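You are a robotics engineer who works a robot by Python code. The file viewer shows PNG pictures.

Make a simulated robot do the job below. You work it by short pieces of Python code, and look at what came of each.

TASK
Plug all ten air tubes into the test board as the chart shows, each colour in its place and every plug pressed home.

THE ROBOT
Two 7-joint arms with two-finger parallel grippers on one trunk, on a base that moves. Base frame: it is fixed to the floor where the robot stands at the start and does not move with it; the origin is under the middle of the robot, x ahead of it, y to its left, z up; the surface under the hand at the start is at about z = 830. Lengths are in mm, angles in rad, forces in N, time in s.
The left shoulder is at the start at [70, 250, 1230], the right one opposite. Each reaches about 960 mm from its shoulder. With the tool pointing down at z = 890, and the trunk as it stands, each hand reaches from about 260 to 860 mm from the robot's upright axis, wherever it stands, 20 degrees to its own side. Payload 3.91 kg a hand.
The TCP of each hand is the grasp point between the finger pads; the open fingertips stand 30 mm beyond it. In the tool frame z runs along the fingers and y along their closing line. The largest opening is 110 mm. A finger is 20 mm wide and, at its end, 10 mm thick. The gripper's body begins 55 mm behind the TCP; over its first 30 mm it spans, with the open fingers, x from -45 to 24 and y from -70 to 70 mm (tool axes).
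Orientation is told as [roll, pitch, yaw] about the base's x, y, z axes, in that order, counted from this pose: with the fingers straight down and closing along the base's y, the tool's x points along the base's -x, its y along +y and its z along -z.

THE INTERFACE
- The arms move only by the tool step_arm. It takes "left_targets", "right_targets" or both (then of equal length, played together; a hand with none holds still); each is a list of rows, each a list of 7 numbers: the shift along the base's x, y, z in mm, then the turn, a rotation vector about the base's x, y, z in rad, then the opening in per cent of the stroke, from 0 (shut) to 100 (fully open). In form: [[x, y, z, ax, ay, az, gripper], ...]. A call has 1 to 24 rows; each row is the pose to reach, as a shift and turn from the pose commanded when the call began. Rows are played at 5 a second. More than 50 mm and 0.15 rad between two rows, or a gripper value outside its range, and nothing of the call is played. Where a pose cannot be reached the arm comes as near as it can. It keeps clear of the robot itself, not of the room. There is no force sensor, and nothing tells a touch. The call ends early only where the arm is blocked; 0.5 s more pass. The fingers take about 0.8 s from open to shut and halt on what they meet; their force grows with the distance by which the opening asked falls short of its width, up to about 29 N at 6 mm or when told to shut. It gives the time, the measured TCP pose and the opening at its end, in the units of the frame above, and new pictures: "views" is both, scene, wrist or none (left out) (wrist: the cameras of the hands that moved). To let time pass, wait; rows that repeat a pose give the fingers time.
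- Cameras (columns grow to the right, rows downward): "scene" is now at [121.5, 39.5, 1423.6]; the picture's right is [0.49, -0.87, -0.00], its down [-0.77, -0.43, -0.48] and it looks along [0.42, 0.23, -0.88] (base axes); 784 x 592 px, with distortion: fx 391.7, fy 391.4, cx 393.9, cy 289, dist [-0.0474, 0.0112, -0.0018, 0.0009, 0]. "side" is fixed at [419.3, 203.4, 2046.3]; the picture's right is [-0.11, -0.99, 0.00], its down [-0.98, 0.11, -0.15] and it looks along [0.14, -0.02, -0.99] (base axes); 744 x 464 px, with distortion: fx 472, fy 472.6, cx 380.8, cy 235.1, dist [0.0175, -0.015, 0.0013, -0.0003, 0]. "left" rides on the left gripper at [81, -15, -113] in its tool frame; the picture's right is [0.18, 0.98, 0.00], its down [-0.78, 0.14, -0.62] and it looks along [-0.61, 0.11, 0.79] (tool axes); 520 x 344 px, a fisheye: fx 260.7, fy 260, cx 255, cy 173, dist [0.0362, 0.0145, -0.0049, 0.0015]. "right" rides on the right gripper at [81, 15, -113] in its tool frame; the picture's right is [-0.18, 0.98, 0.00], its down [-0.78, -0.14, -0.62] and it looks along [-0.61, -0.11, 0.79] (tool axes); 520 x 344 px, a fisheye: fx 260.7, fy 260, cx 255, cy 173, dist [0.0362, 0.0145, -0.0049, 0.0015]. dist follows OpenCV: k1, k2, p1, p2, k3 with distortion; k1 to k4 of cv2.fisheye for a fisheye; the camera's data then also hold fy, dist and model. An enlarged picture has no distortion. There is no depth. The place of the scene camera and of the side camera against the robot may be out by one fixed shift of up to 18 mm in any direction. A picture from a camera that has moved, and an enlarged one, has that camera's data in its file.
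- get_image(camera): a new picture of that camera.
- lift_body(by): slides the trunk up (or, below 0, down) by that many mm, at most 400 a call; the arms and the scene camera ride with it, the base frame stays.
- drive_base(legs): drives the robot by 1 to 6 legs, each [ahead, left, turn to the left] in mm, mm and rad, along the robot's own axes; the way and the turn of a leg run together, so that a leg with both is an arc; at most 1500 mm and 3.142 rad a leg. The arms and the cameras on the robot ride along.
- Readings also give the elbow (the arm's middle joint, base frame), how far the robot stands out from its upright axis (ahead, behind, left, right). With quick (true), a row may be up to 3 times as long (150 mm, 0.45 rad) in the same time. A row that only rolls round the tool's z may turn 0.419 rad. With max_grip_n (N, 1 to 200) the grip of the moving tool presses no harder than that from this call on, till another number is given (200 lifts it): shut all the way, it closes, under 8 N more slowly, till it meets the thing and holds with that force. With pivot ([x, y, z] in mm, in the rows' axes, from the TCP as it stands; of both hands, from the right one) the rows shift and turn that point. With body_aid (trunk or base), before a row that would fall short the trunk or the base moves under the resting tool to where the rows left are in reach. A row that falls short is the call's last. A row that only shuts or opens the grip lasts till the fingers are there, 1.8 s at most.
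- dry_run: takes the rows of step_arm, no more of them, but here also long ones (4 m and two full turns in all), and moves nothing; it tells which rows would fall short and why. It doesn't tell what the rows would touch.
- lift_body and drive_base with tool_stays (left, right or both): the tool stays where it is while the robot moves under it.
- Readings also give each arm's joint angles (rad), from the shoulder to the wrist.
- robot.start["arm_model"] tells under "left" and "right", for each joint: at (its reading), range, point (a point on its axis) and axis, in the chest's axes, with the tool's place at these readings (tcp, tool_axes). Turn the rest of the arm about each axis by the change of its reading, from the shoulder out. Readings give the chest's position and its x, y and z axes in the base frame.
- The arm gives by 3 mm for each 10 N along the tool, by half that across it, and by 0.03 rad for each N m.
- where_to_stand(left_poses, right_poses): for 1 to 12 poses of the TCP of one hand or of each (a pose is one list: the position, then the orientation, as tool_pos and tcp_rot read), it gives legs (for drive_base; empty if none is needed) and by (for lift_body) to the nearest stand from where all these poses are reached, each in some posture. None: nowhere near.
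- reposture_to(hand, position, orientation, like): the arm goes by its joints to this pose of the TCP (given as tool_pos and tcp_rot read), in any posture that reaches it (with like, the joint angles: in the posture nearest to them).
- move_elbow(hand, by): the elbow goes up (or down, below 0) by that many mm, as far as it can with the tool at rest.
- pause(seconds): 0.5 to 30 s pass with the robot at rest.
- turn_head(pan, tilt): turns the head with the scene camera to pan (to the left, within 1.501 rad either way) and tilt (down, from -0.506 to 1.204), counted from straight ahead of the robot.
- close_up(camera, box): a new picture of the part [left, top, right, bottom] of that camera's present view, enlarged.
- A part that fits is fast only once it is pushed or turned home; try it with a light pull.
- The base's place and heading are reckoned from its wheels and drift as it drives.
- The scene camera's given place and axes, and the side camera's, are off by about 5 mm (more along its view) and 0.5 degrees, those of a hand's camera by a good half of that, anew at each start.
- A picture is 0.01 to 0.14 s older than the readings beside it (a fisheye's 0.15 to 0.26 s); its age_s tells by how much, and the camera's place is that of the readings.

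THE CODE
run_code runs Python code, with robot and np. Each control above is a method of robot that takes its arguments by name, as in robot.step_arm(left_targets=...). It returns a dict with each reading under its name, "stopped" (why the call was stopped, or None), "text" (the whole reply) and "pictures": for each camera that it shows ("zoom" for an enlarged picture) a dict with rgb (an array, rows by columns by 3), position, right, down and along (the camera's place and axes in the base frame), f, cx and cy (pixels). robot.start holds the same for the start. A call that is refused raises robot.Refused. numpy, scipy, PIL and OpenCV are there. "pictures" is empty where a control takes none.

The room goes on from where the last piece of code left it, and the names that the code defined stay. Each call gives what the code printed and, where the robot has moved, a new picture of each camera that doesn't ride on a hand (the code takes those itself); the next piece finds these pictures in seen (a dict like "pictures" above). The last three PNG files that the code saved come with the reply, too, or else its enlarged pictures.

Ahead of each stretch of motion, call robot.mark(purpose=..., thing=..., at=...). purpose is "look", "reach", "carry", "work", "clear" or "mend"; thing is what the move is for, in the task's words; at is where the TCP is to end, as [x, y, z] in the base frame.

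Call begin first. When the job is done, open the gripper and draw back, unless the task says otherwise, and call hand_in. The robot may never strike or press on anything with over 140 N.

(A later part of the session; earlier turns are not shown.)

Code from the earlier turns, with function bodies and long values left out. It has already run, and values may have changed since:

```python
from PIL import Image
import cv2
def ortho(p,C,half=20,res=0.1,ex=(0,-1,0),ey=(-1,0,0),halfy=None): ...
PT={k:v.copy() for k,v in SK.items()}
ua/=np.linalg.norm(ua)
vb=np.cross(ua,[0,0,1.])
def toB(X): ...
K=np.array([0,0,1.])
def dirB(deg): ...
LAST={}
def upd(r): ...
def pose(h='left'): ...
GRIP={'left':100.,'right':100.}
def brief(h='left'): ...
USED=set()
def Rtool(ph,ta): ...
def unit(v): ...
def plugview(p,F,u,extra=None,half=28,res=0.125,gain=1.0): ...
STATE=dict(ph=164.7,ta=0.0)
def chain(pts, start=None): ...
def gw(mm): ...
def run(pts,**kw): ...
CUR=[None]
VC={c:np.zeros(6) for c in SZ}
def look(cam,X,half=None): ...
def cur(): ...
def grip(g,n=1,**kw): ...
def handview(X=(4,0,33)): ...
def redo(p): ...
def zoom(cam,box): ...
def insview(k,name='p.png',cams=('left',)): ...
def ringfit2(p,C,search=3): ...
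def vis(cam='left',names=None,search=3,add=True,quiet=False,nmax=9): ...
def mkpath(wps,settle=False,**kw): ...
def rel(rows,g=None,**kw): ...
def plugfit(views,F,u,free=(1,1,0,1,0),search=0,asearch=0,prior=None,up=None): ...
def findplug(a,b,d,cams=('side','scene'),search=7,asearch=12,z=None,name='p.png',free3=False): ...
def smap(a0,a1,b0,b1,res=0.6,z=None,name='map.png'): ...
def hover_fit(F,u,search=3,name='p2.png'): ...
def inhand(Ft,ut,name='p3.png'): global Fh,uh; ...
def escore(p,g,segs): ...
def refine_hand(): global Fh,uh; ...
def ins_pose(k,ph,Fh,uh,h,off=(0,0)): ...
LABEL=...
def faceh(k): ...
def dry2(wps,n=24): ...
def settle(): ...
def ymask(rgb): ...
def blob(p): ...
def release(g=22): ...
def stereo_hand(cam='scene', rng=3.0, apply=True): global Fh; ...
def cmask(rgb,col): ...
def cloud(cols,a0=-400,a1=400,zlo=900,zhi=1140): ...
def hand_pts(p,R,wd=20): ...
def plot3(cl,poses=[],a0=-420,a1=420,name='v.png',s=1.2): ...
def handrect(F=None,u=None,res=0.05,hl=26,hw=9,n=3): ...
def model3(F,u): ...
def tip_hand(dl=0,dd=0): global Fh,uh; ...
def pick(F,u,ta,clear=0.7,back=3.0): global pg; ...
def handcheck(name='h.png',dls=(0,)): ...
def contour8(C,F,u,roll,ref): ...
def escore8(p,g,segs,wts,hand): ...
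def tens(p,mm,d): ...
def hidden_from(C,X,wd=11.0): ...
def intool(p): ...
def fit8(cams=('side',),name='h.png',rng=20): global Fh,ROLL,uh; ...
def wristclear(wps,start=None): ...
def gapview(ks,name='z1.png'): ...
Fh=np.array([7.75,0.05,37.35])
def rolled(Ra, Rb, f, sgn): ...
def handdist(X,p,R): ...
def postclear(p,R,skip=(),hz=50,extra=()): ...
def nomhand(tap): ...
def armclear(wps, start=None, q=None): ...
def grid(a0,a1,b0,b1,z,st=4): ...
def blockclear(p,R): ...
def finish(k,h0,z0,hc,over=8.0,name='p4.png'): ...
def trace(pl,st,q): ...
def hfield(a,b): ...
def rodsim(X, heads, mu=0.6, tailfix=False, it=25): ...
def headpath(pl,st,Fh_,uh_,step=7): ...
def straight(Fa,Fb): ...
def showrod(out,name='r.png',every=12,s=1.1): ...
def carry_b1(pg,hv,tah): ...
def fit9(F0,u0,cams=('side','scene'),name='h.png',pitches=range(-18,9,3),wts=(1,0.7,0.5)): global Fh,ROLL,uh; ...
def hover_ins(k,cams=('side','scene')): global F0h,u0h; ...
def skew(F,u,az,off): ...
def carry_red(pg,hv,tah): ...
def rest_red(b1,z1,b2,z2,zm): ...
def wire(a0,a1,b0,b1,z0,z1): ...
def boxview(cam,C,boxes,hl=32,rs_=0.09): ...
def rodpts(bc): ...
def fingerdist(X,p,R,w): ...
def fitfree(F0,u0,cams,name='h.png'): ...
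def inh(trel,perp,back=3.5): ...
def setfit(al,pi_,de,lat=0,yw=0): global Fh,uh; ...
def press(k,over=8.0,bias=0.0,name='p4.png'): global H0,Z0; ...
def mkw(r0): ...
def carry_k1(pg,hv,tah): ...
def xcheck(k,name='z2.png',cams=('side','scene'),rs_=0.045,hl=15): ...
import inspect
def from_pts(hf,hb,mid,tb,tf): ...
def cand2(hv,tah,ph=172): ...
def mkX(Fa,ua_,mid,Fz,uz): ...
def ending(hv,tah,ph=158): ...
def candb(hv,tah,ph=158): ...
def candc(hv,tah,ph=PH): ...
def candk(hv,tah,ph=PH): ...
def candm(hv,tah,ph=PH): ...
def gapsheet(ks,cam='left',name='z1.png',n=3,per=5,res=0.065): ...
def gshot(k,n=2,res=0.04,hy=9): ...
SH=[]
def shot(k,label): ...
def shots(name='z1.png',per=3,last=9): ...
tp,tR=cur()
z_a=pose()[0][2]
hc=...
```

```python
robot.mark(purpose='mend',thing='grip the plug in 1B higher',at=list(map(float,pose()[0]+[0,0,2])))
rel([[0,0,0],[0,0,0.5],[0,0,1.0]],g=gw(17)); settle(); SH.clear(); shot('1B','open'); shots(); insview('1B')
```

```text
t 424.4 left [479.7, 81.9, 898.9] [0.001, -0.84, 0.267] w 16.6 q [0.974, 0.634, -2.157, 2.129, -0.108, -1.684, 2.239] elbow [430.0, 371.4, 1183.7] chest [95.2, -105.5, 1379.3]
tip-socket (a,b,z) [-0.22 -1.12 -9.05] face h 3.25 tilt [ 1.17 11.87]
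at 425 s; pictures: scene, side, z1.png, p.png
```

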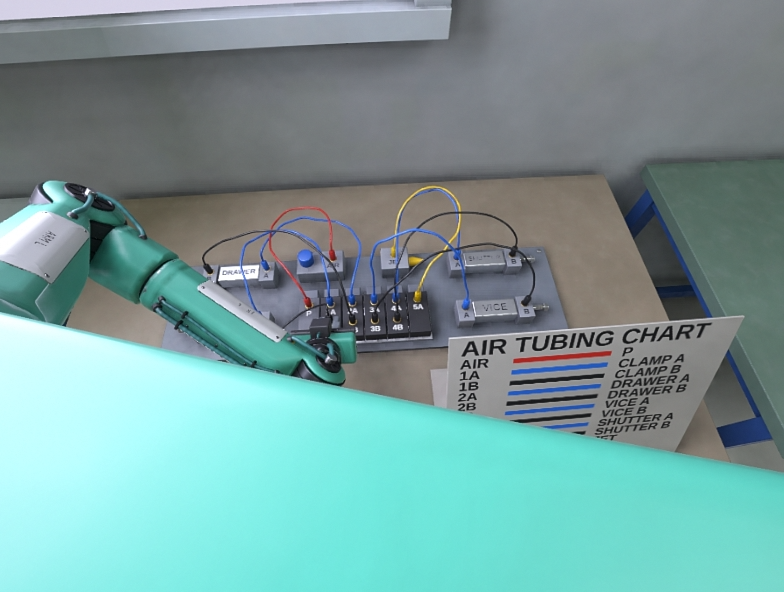

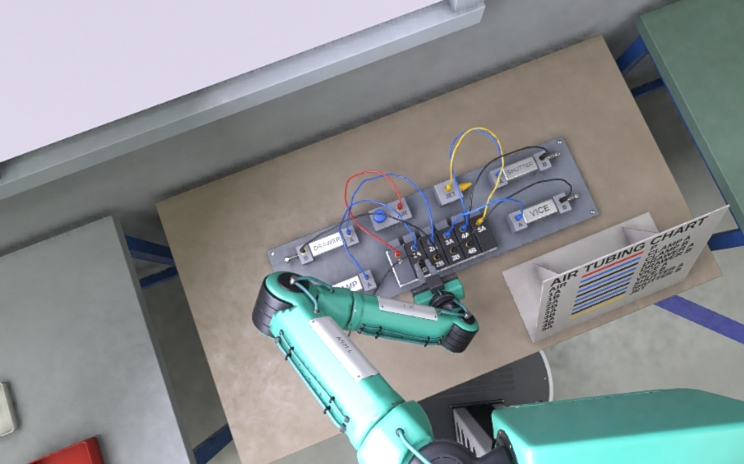

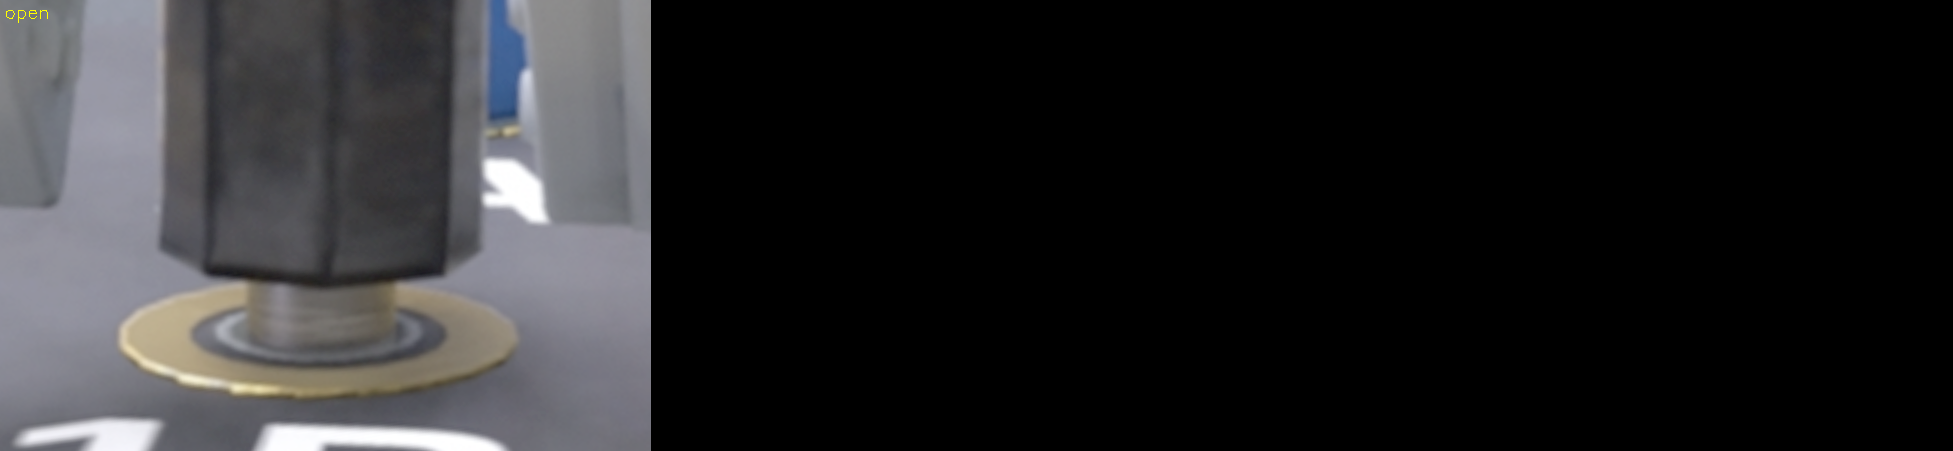

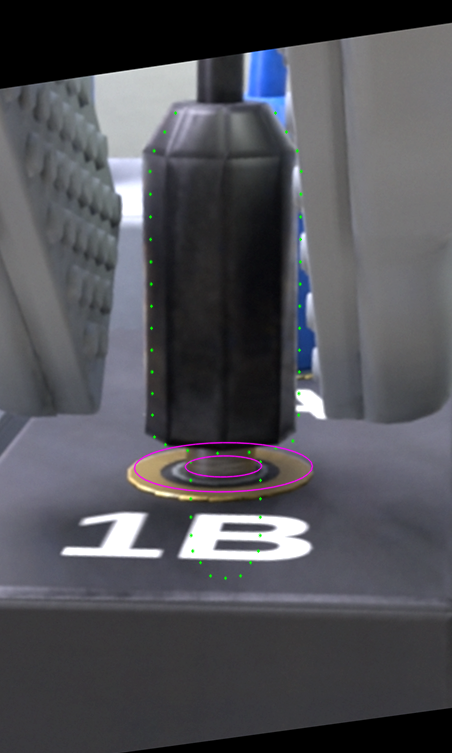

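```python
robot.mark(purpose='mend',thing='lift the plug clear of 1B and press it home again',at=list(map(float,pose()[0]-[0,0,4])))
grip(0); hc=4.0; z0=pose()[0][2]; shot('1B','gripped')
rel([[0,0,x-hc] for x in (9.5,14.0,14.0,12,9.5,7.5,7.0)]); hc=7.0; h1=3.6+pose()[0][2]-z0; print('lead-in height',h1)
if h1<10.6:
    rel([[0,0,x-hc] for x in (2,-2.5,-5.5,-6.5)]); hc=-6.5; shot('1B','pressed -6.5')
shots(); CUR[0]=None; insview('1B')
```

```text
t 425.5 left [479.8, 81.8, 899.0] [0.001, -0.84, 0.267] w 11.4 q [0.976, 0.634, -2.155, 2.131, -0.106, -1.684, 2.238] elbow [430.0, 371.4, 1183.7] chest [95.4, -105.5, 1379.3]
t 427.2 left [482.3, 82.0, 905.0] [0.003, -0.845, 0.264] w 11.4 q [0.983, 0.632, -2.161, 2.138, -0.105, -1.693, 2.241] elbow [432.9, 371.2, 1188.7] chest [93.1, -105.3, 1380.4]
lead-in height 9.600000000000023
t 428.1 left [480.9, 81.6, 895.2] [0.005, -0.856, 0.267] w 11.4 q [0.965, 0.625, -2.161, 2.108, -0.124, -1.688, 2.246] elbow [428.4, 367.2, 1181.2] chest [92.5, -104.9, 1380.1]
tip-socket (a,b,z) [ -0.61   0.55 -12.34] face h -0.04 tilt [15.86 18.67]
at 428 s; pictures: scene, side, z1.png, p.png
```

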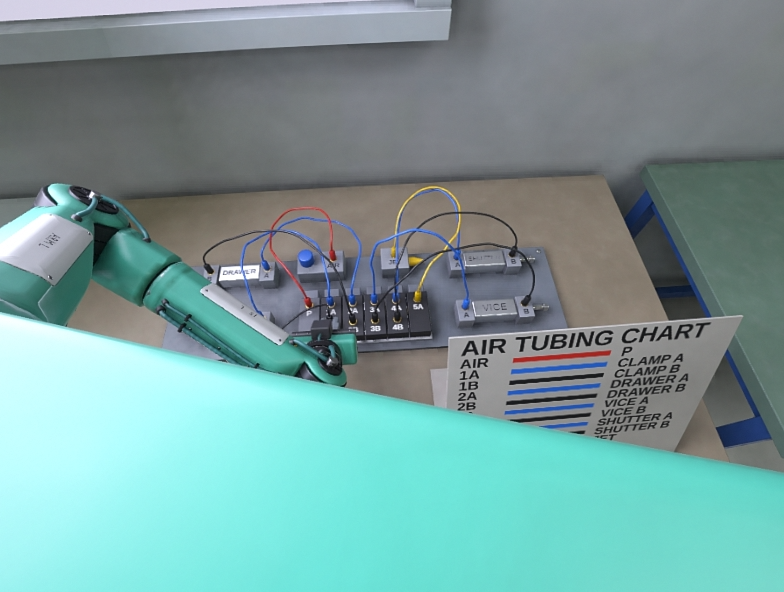

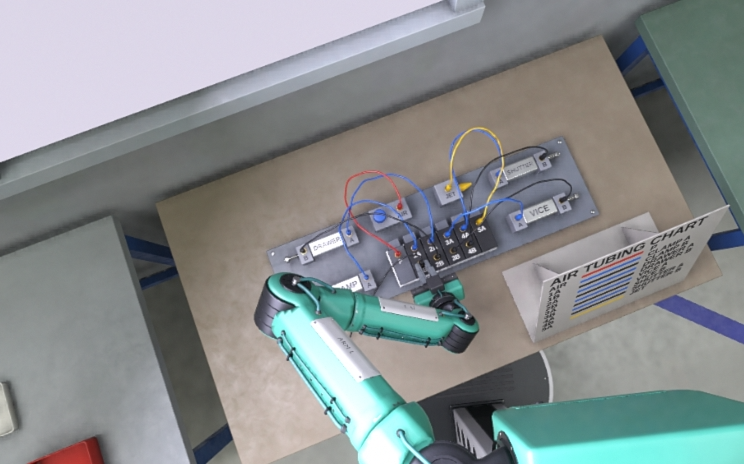

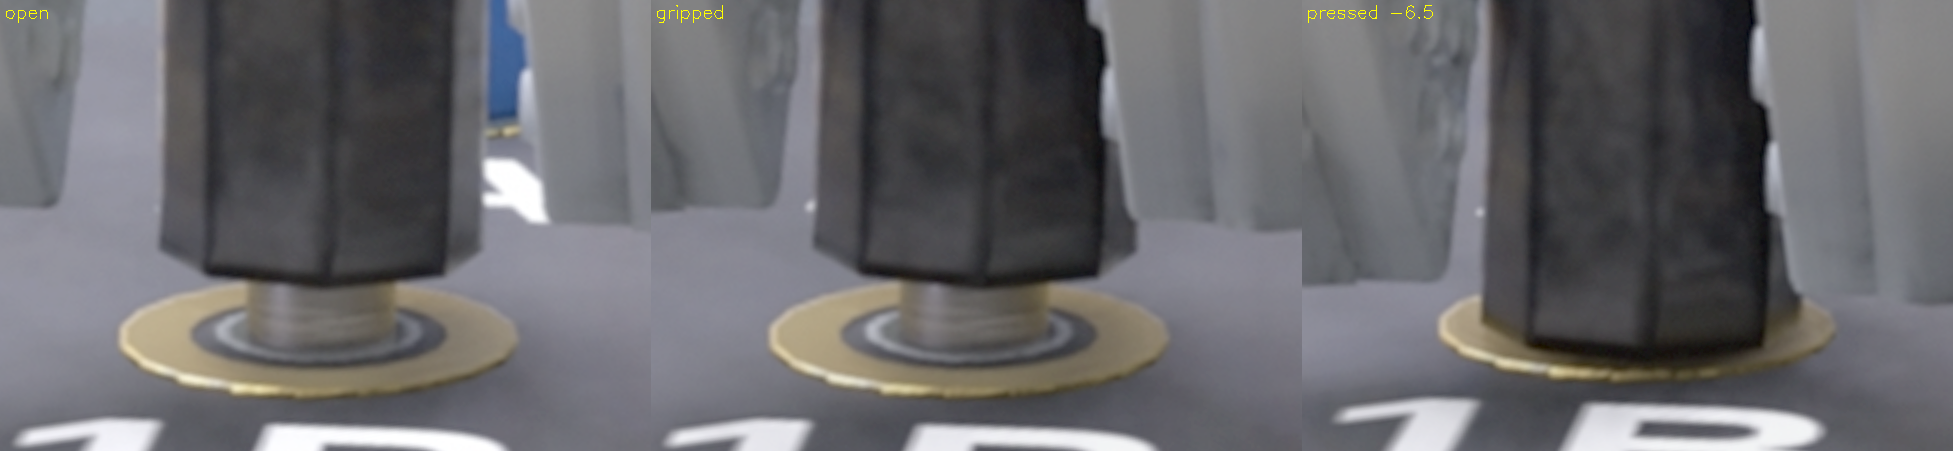

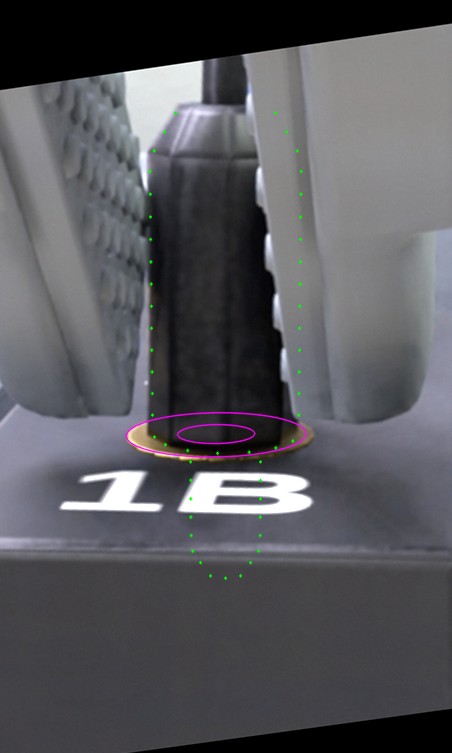

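```python
robot.mark(purpose='work',thing='light pull on the plug in 1B',at=list(map(float,pose()[0])))
rel([[0,0,x-hc] for x in (-2.5,0.6,1.4,1.4,1.4)]); hc=1.4; shot('1B','pull +1.4')
r0=release(22); settle(); shot('1B','released'); shots()
gapsheet(['P','1A','2A','3A','1B','2B','3B','CLA','AIR','VIA'],name='z2.png')
```

```text
t 429.2 left [481.6, 83.1, 897.2] [0.002, -0.834, 0.266] w 11.4 q [0.983, 0.628, -2.168, 2.122, -0.098, -1.676, 2.248] elbow [434.7, 369.3, 1186.5] chest [94.1, -105.0, 1379.3]
t 429.8 left [482.1, 81.8, 898.5] [0.003, -0.842, 0.265] w 21.8 q [0.981, 0.627, -2.168, 2.124, -0.103, -1.682, 2.248] elbow [434.7, 369.3, 1186.5] chest [93.9, -105.2, 1379.5]
at 430 s; pictures: scene, side, z1.png, z2.png
```

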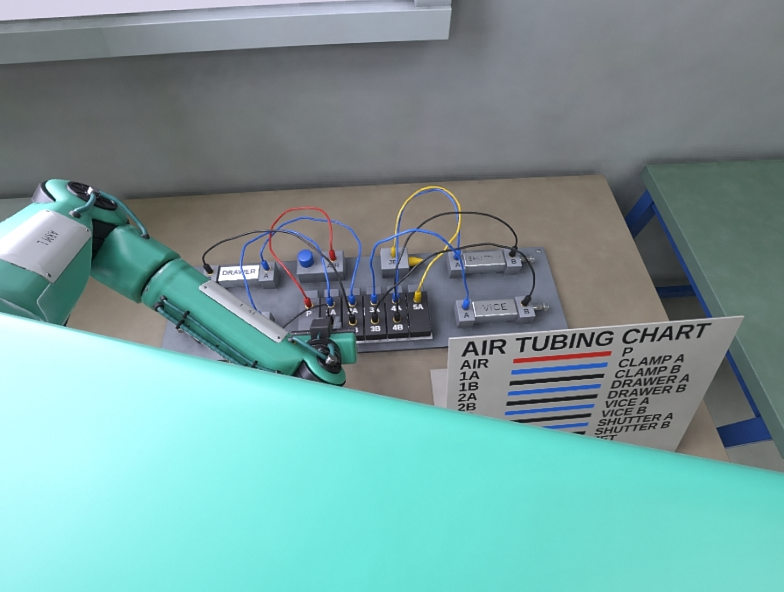

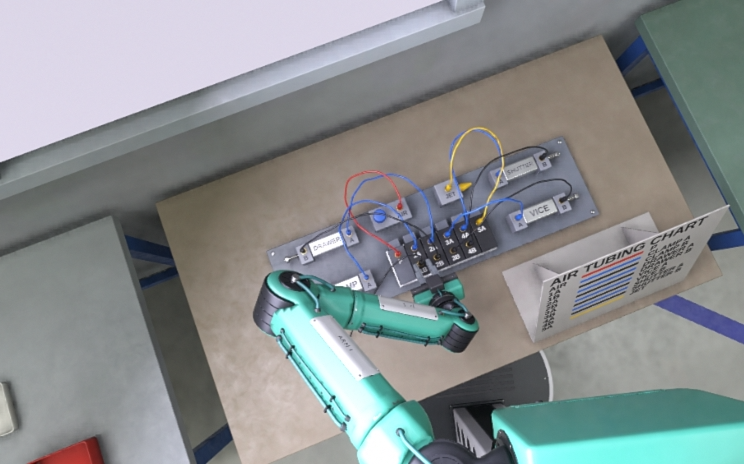

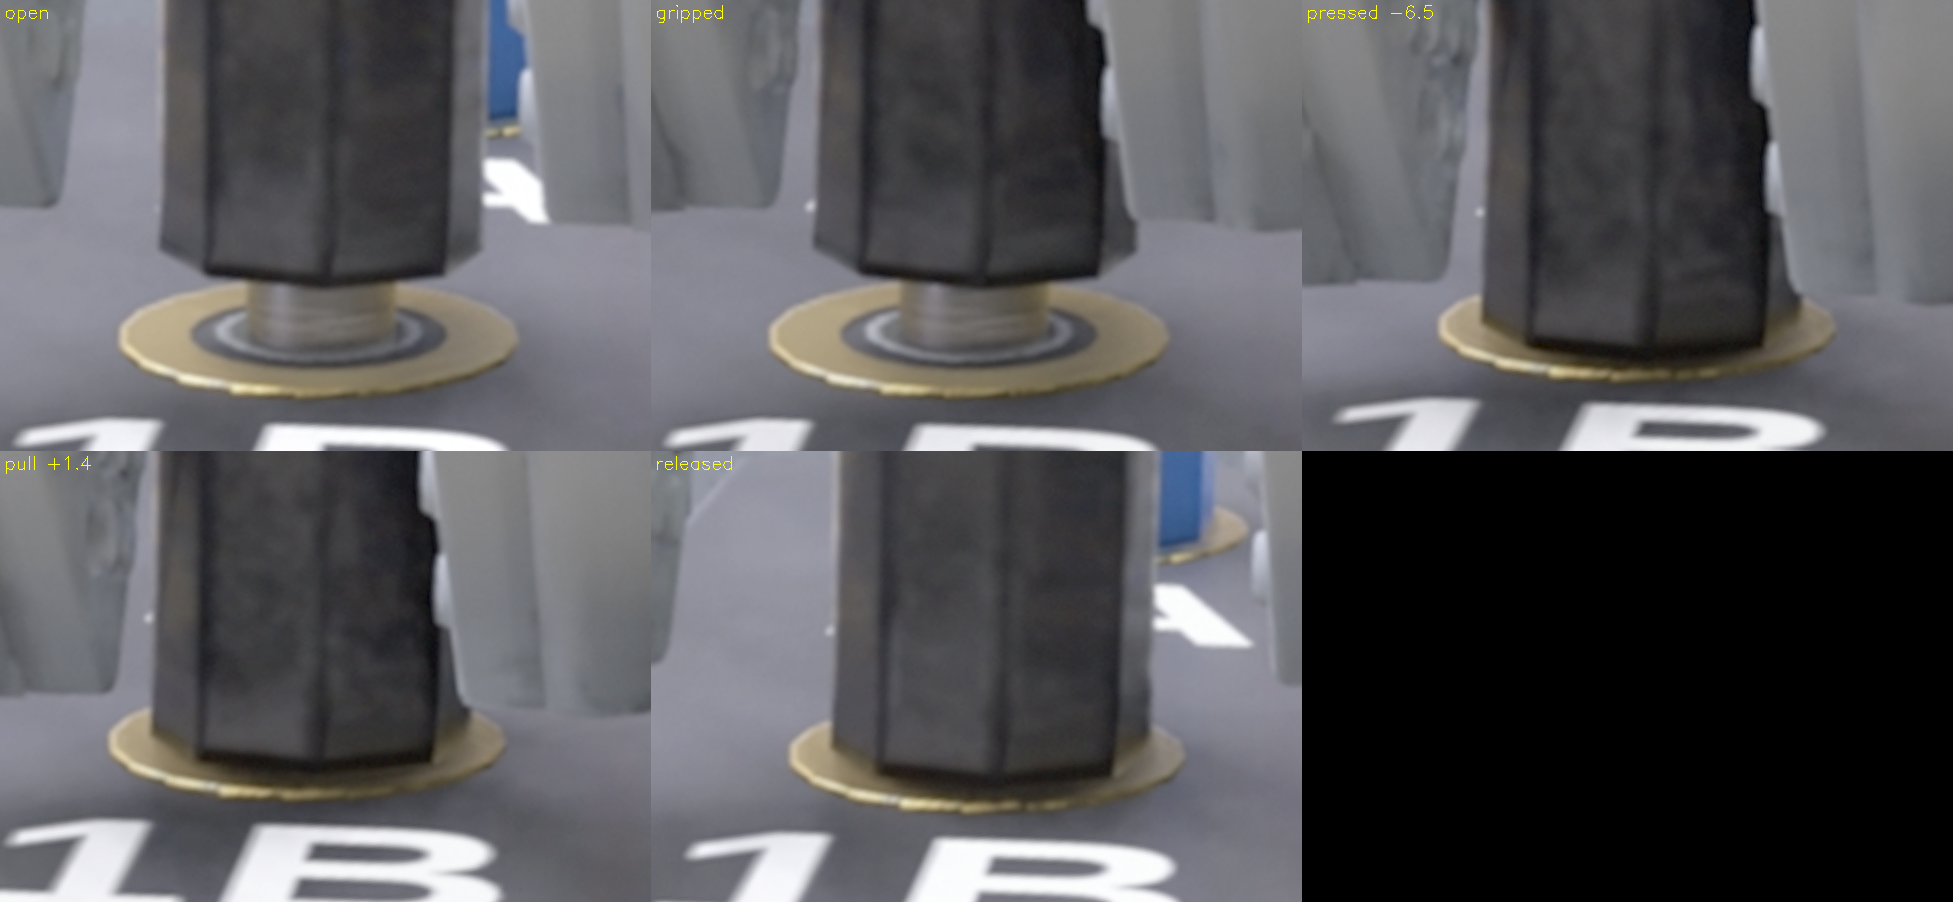

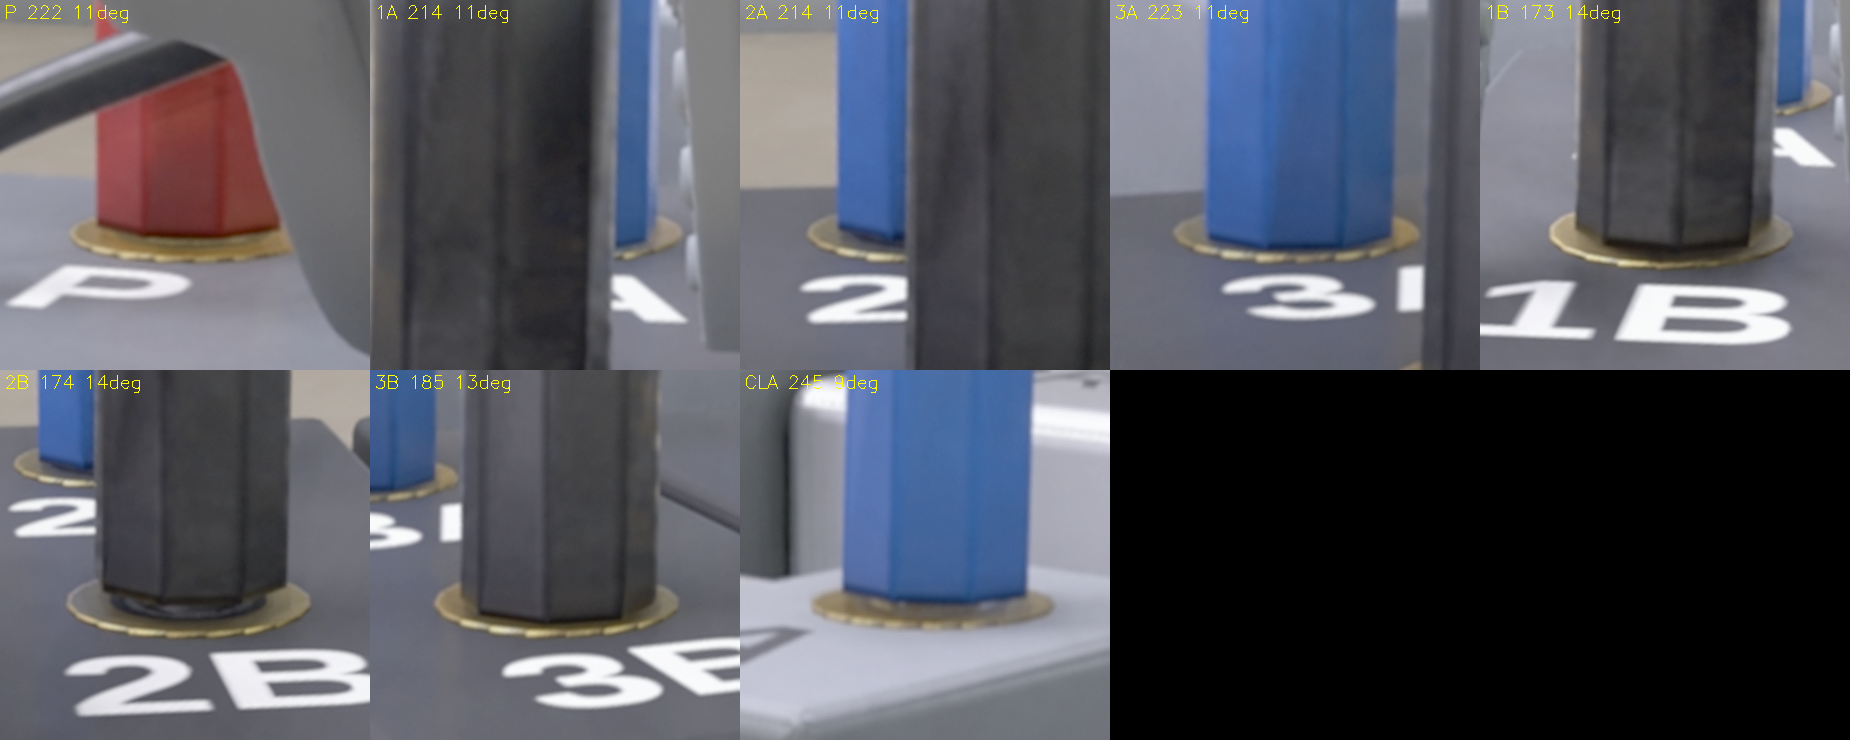

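```python
def stand_pose(k,ph,lean,gap,up=1.5,deep=1.5):
    Fn,un=nomhand(90-lean); p,ta=ins_pose(k,ph,Fn,un,gap+up); return p-deep*dirB(ph),ta
def stand_fit(k,gap,name='p2.png'):
    CUR[0]=None; VC['left']=np.zeros(6); tp,tR=cur(); F0=tR.T@(PT[k]+[0,0,gap]-tp); u0=tR.T@(-K); hv_=handview(F0-8*u0); UPT=unit(np.array([u0[2],0,-u0[0]]))
    best=max([plugfit([hv_],F0+u0*a_+np.array([0,y_,0]),u0,free=(1,1,0,0,0),up=UPT) for a_ in (-1.2,1.2) for y_ in (-1.5,0,1.5)],key=lambda t:t[2]); F1,u1,s=best
    Image.fromarray(np.ascontiguousarray(np.rot90(plugview(hv_,F1,u1,res=0.08,gain=1.4),-1))).save(name)
    print(k,'face in tool',F1,'by reading',F0,'score %.2f'%s,'corner behind face %.1f'%((F1-[10,0,30])@u1)); return F1,u1,s
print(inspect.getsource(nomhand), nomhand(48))
tp,tR=cur(); PH=166; pg,ta=stand_pose('2B',PH,42,1.45); Rg=Rtool(PH,ta); print(toB(pg),ta,postclear(pg,Rg,skip=('2B',)))
plan=[(tp-30*tR[:,2]+[0,0,3],180,STATE['ta'],gw(22)),(pg-32*Rg[:,2]+[0,0,3],PH,ta,gw(22)),(pg-14*Rg[:,2],PH,ta,gw(22)),(pg,PH,ta,gw(22))]
q=trace(plan,(tp,180,STATE['ta'],gw(22)),LAST['left_joint angles']); print(dry2(chain(plan)))
print([postclear(p_,R_,skip=())[0] for p_,R_,g_ in mkpath([(tp,tR,0)]+chain(plan),vmax=12)])
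```

```text
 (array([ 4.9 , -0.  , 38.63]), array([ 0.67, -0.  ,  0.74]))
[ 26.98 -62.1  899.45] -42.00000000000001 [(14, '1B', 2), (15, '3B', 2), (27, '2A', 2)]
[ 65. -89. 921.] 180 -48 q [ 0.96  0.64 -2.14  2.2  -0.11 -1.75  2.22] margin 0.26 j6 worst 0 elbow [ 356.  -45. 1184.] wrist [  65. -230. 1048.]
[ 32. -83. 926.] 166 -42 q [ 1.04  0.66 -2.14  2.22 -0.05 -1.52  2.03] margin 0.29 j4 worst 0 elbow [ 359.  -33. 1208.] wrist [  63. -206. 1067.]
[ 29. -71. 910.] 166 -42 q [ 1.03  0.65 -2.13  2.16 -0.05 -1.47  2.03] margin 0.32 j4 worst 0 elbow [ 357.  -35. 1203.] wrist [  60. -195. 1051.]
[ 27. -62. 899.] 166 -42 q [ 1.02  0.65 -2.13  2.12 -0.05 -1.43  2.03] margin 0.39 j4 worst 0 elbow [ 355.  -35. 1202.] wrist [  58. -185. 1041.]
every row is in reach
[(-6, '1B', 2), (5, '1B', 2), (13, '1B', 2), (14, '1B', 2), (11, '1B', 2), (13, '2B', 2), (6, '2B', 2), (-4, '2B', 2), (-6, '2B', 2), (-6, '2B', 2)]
at 430 s; pictures: scene, side
```

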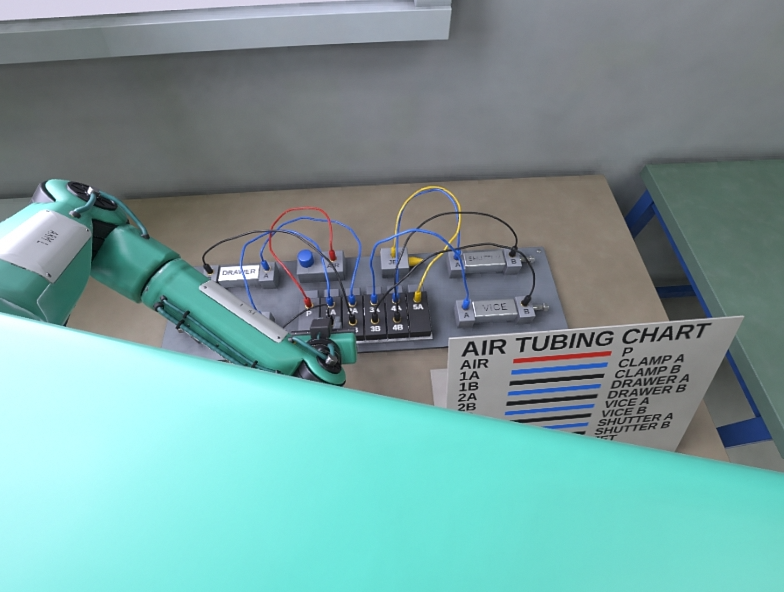

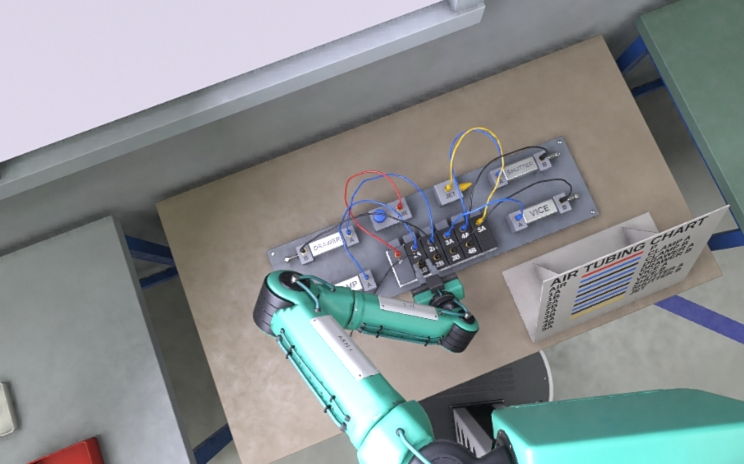

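```python
def postgap(p,R,w):
    res=[]
    for k in USED:
        zs=np.arange(0,51,3.); d=[fingerdist((PT[k]+z*K)[None],p,R,w)-(6.2 if z<=28 else 2) for z in zs]; res.append((round(min(d),1),k))
    return min(res)
cs=[postgap(p_,R_,22) for p_,R_,g_ in mkpath([(tp,tR,0)]+chain(plan),vmax=12)]; print(cs)
if min(c[0] for c in cs)>3:
    robot.mark(purpose='mend',thing='black plug standing proud in 2B',at=list(map(float,pg)))
    ok=run(plan,vmax=16,settle=True); settle()
    F1,u1,s=stand_fit('2B',1.45); gapsheet(['VIA','VIB','SHA','SHB','AIR','JET','1A','P','2A','1B'],name='z2.png')
    Image.fromarray(robot.get_image(camera='left')['pictures']['left']['rgb'][::-1,::-1]).resize((1300,860)).save('p.png')
```

```text
[(4.9, '1B'), (9.0, '1B'), (15.3, '1B'), (13.8, '1B'), (10.6, '1B'), (15.2, '2B'), (11.3, '2B'), (5.6, '2B'), (5.6, '2B'), (5.6, '2B')]
err [ 0.17  0.76 -0.65] [2.91 3.1  2.5 ]
t 432.6 left [496.5, 47.0, 898.8] [0.004, -0.73, 0.022] w 21.8 q [1.07, 0.614, -2.187, 2.128, -0.035, -1.454, 2.086] elbow [448.1, 365.4, 1209.9] chest [94.4, -105.7, 1379.8]
2B face in tool [ 6.23 -1.15 37.57] by reading [ 6.75 -1.   38.15] score 0.52 corner behind face 3.1
at 433 s; pictures: scene, side, p2.png, z2.png, p.png
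```

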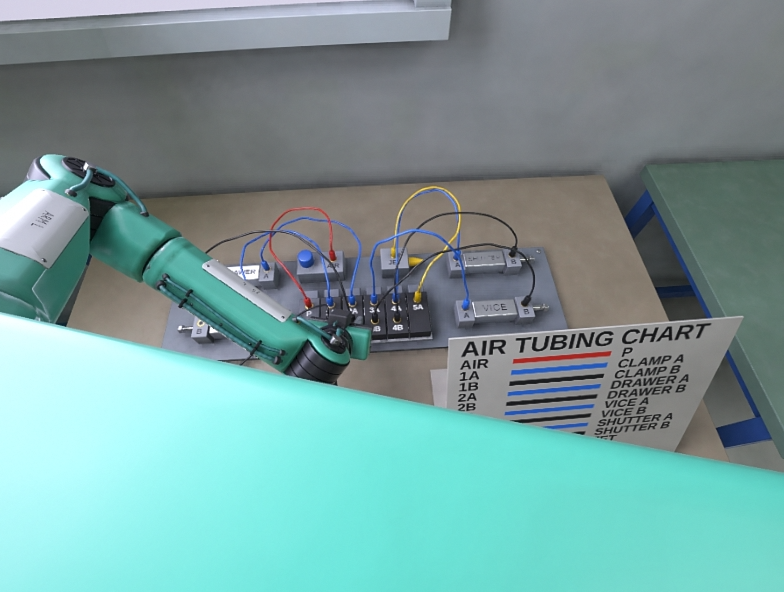

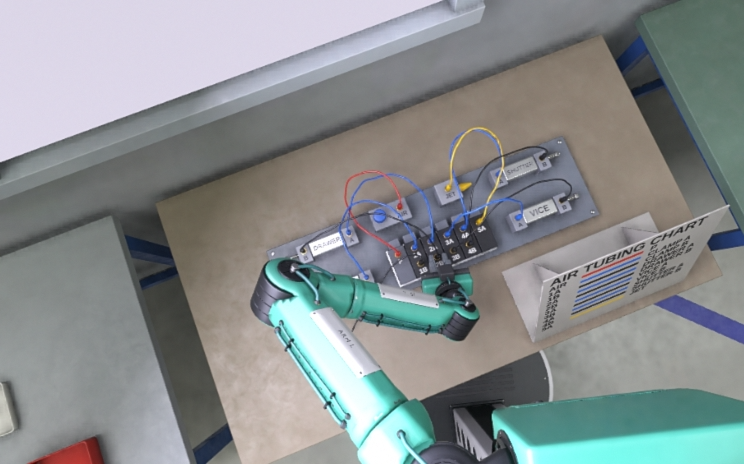

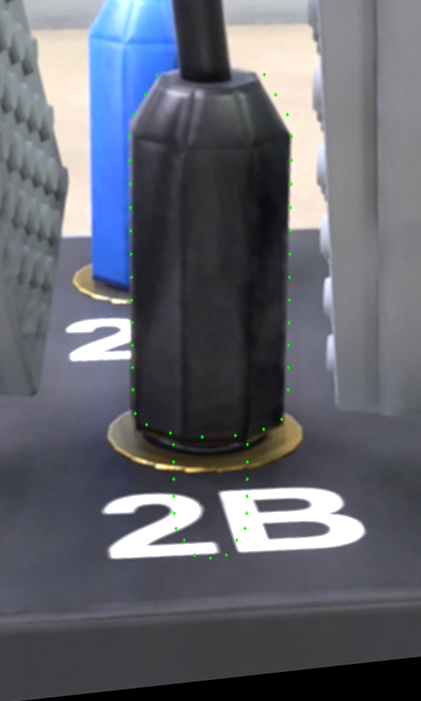

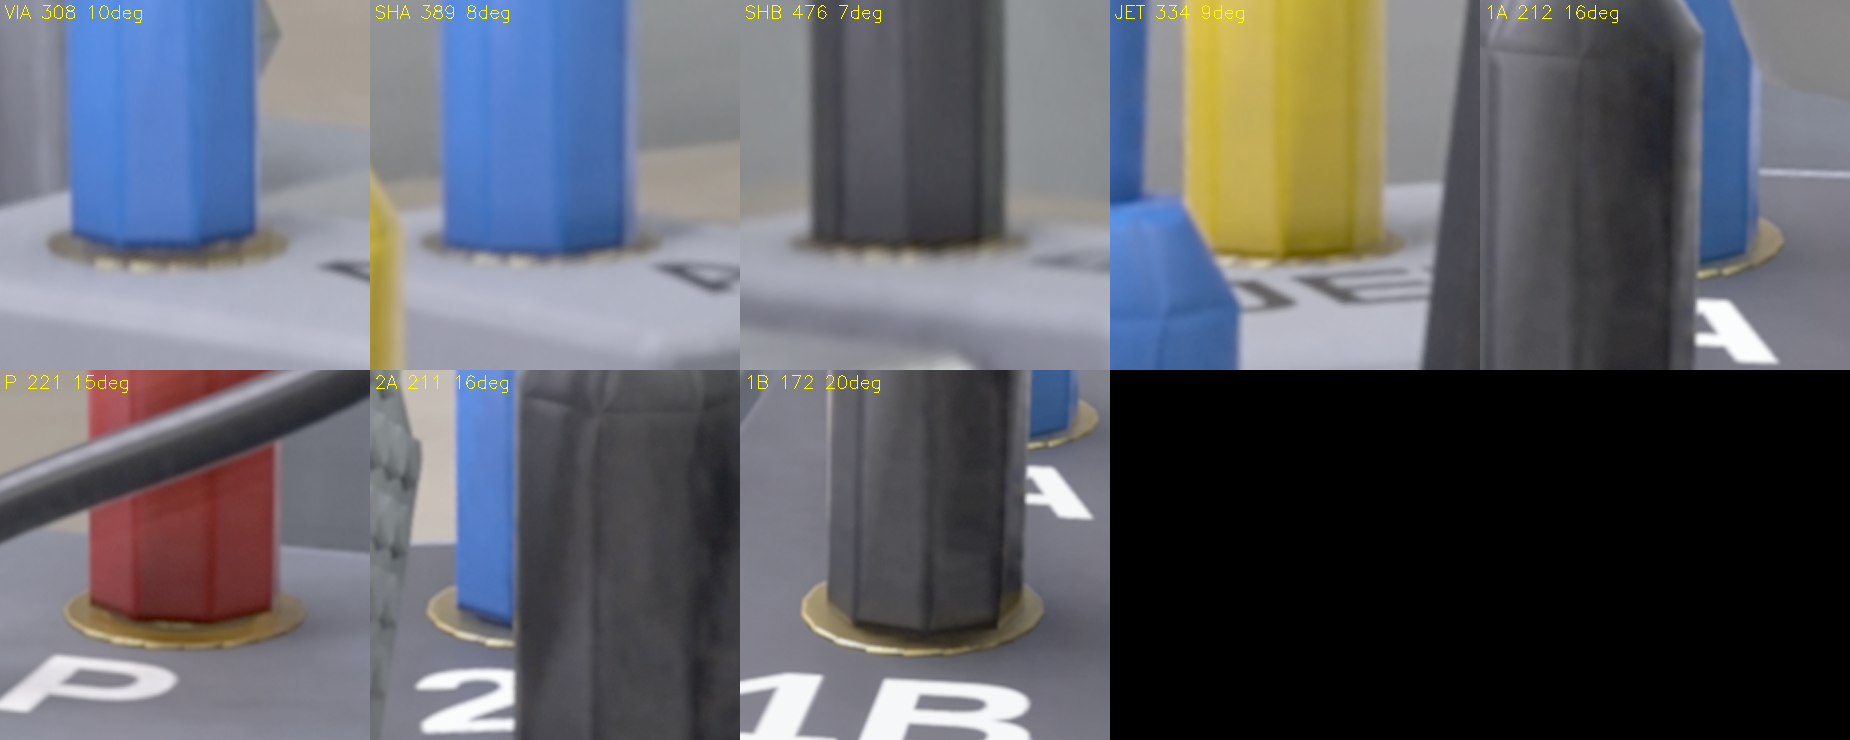

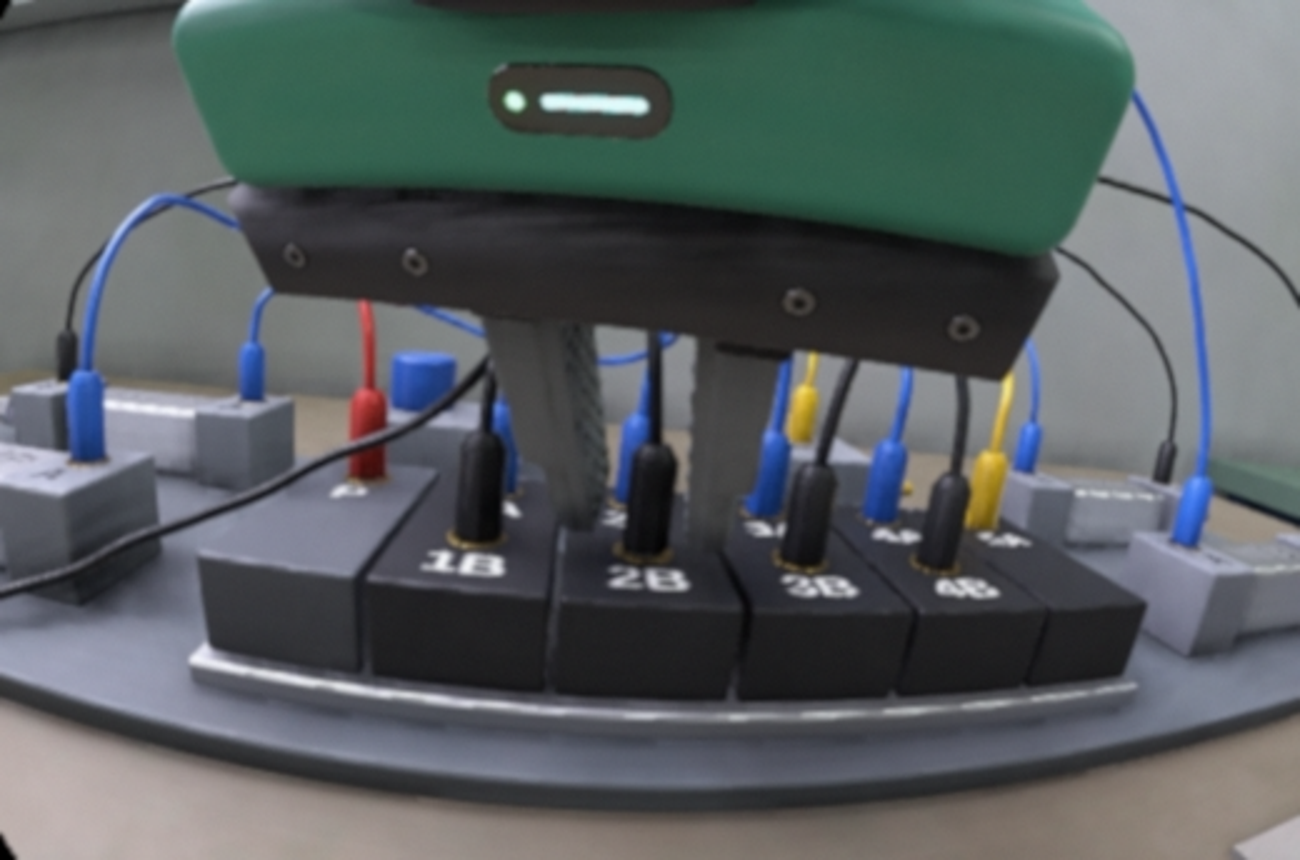

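```python
def repress(k,gap,F1,over=5.8,g=22,up=0.0):
    tp,tR=pose(); sh=(F1[1]+0.2)*tR[:,1]+[0,0,up]; SH.clear(); shot(k,k+' before')
    robot.mark(purpose='work',thing='press the plug fully home in '+LABEL.get(k,k),at=list(map(float,tp+sh-[0,0,gap])))
    upd(robot.step_arm(left_targets=[[*map(float,sh),0,0,0,float(GRIP['left'])],[*map(float,sh),0,0,0,0.]])); GRIP['left']=0.; brief()
    if not 10.3<LAST['left_gripper_width']<13.5: shot(k,'grip?'); shots(); return False
    d=gap+over; rel([[0,0,-d*f] for f in (0.45,0.85,1,1)]); shot(k,'pressed')
    rel([[0,0,over*f] for f in (0.6,1.0)]); release(g); settle(); shot(k,'released'); shots(); return True
ok=repress('2B',1.45,F1,g=19); print(ok)
```

```text
t 433.7 left [496.6, 46.7, 898.8] [0.007, -0.73, 0.021] w 11.8 q [1.07, 0.613, -2.185, 2.128, -0.031, -1.459, 2.084] elbow [450.9, 363.0, 1208.4] chest [94.3, -105.3, 1379.8]
t 434.6 left [495.1, 47.0, 897.7] [0.002, -0.74, 0.021] w 11.8 q [1.075, 0.607, -2.199, 2.124, -0.045, -1.457, 2.098] elbow [454.6, 362.4, 1210.8] chest [94.0, -105.1, 1377.6]
t 435.2 left [495.4, 47.1, 897.9] [0.002, -0.732, 0.022] w 11.8 q [1.077, 0.611, -2.197, 2.129, -0.038, -1.452, 2.093] elbow [453.8, 361.7, 1206.9] chest [94.8, -104.8, 1377.4]
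t 435.9 left [497.0, 45.7, 898.1] [0.0, -0.731, 0.019] w 18.6 q [1.077, 0.611, -2.196, 2.128, -0.035, -1.45, 2.091] elbow [453.8, 361.7, 1206.9] chest [94.7, -104.9, 1377.7]
True
at 436 s; pictures: scene, side, z1.png
```

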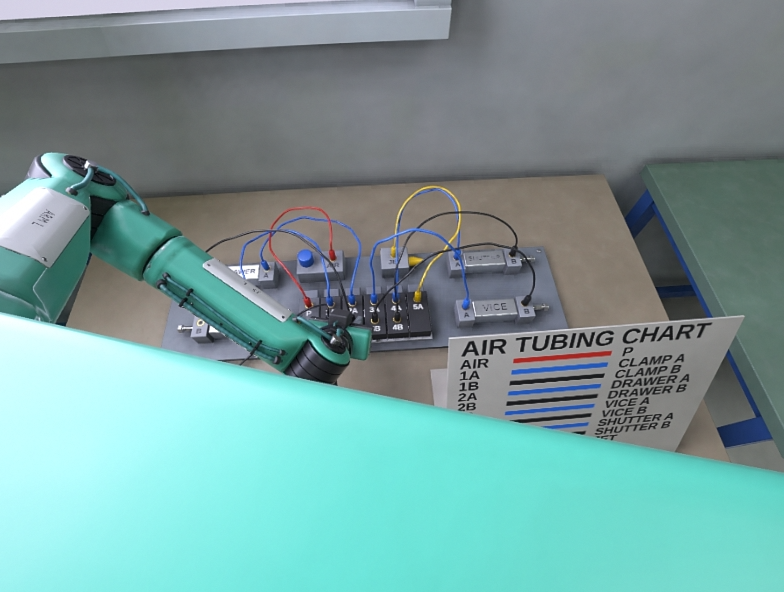

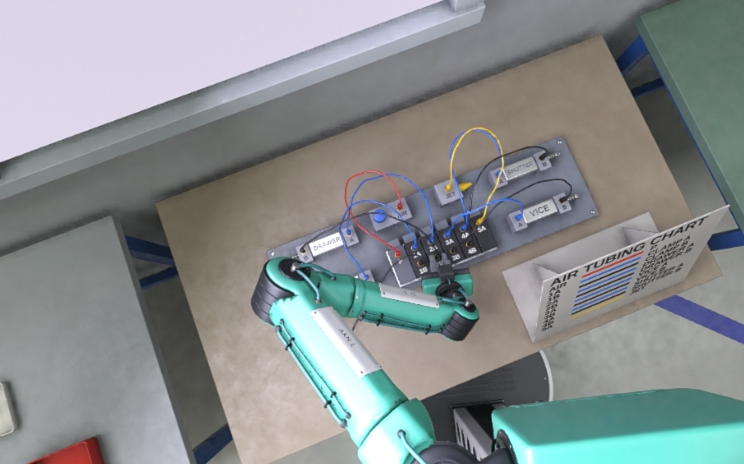

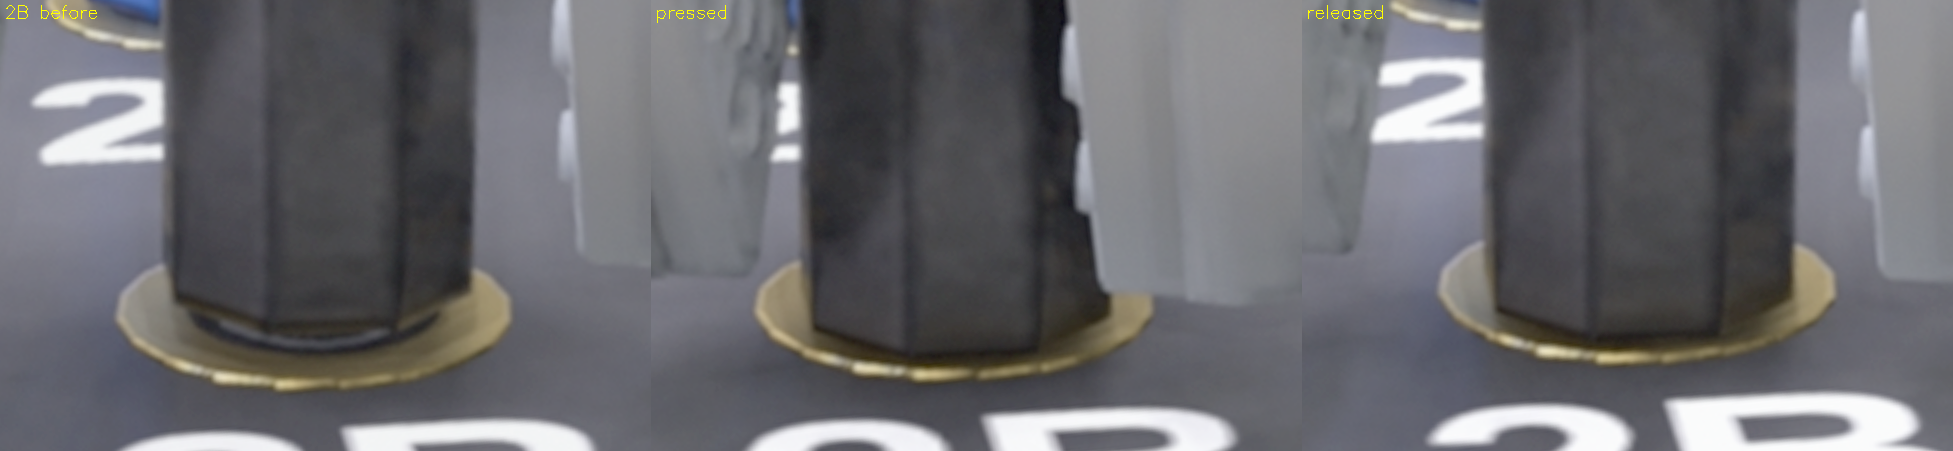

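```python
tp,tR=pose(); PH=179; pg,ta=stand_pose('2A',PH,40,0.65,up=4.5,deep=1.5); Rg=Rtool(PH,ta); print(toB(pg),ta)
plan=[(pg-30*vb+[0,0,4]+1.5*ua,PH-2,ta,gw(23)),(pg-12*vb+[0,0,4],PH,ta,gw(23)),(pg,PH,ta,gw(22))]
q=trace(plan,(tp,166,STATE['ta'],gw(19)),LAST['left_joint angles']); t_=dry2(chain(plan)); print(t_)
cs=[postgap(p_,R_,22) for p_,R_,g_ in mkpath([(tp,tR,0)]+chain(plan),vmax=7)]; print(cs)
print('closed, to 2B', min(fingerdist((PT['2B']+z*K)[None],pg-[0,0,2],Rg,10.5)-6.2 for z in np.arange(0,29,2.)))
if min(c[0] for c in cs)>3 and 'every row' in t_:
    robot.mark(purpose='mend',thing='blue plug standing proud in 2A',at=list(map(float,pg)))
    ok=run(plan,vmax=12,settle=True); settle()
    F1,u1,s=stand_fit('2A',0.65); gapsheet(['AIR','1A','P','2A','3A'],name='z2.png')
    Image.fromarray(robot.get_image(camera='left')['pictures']['left']['rgb'][::-1,::-1]).resize((1300,860)).save('p.png')
```

```text
[ 22.39 -20.16 902.09] -40.00000000000001
[ 24. -50. 906.] 177 -40 q [ 1.05  0.6  -2.08  2.1   0.11 -1.54  2.14] margin 0.39 j4 worst 0 elbow [ 335.  -25. 1202.] wrist [  30. -172. 1052.]
[ 22. -32. 906.] 179 -40 q [ 1.06  0.6  -2.05  2.07  0.14 -1.53  2.14] margin 0.44 j4 worst 0 elbow [ 335.  -22. 1205.] wrist [  24. -154. 1052.]
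[ 22. -20. 902.] 179 -40 q [ 1.07  0.6  -2.05  2.04  0.15 -1.49  2.13] margin 0.47 j4 worst 0 elbow [ 336.  -21. 1208.] wrist [  24. -142. 1048.]
every row is in reach
[(5.3, '2B'), (4.2, '2B'), (4.2, '2B'), (4.5, '2B'), (6.4, '2B'), (5.5, '2A'), (5.6, '2A'), (5.6, '2A')]
closed, to 2B 6.537451119922356
err [ 0.49 -0.05 -0.89] [-0.03  3.22 -1.42]
t 438.0 left [538.5, 52.8, 901.2] [0.001, -0.695, 0.247] w 23.0 q [1.07, 0.597, -2.059, 2.046, 0.148, -1.499, 2.136] elbow [455.5, 356.7, 1208.3] chest [95.0, -104.9, 1377.9]
2A face in tool [ 8.14 -0.02 40.94] by reading [ 7.73  0.1  40.45] score 0.38 corner behind face 7.2
at 439 s; pictures: scene, side, p2.png, z2.png, p.png
```

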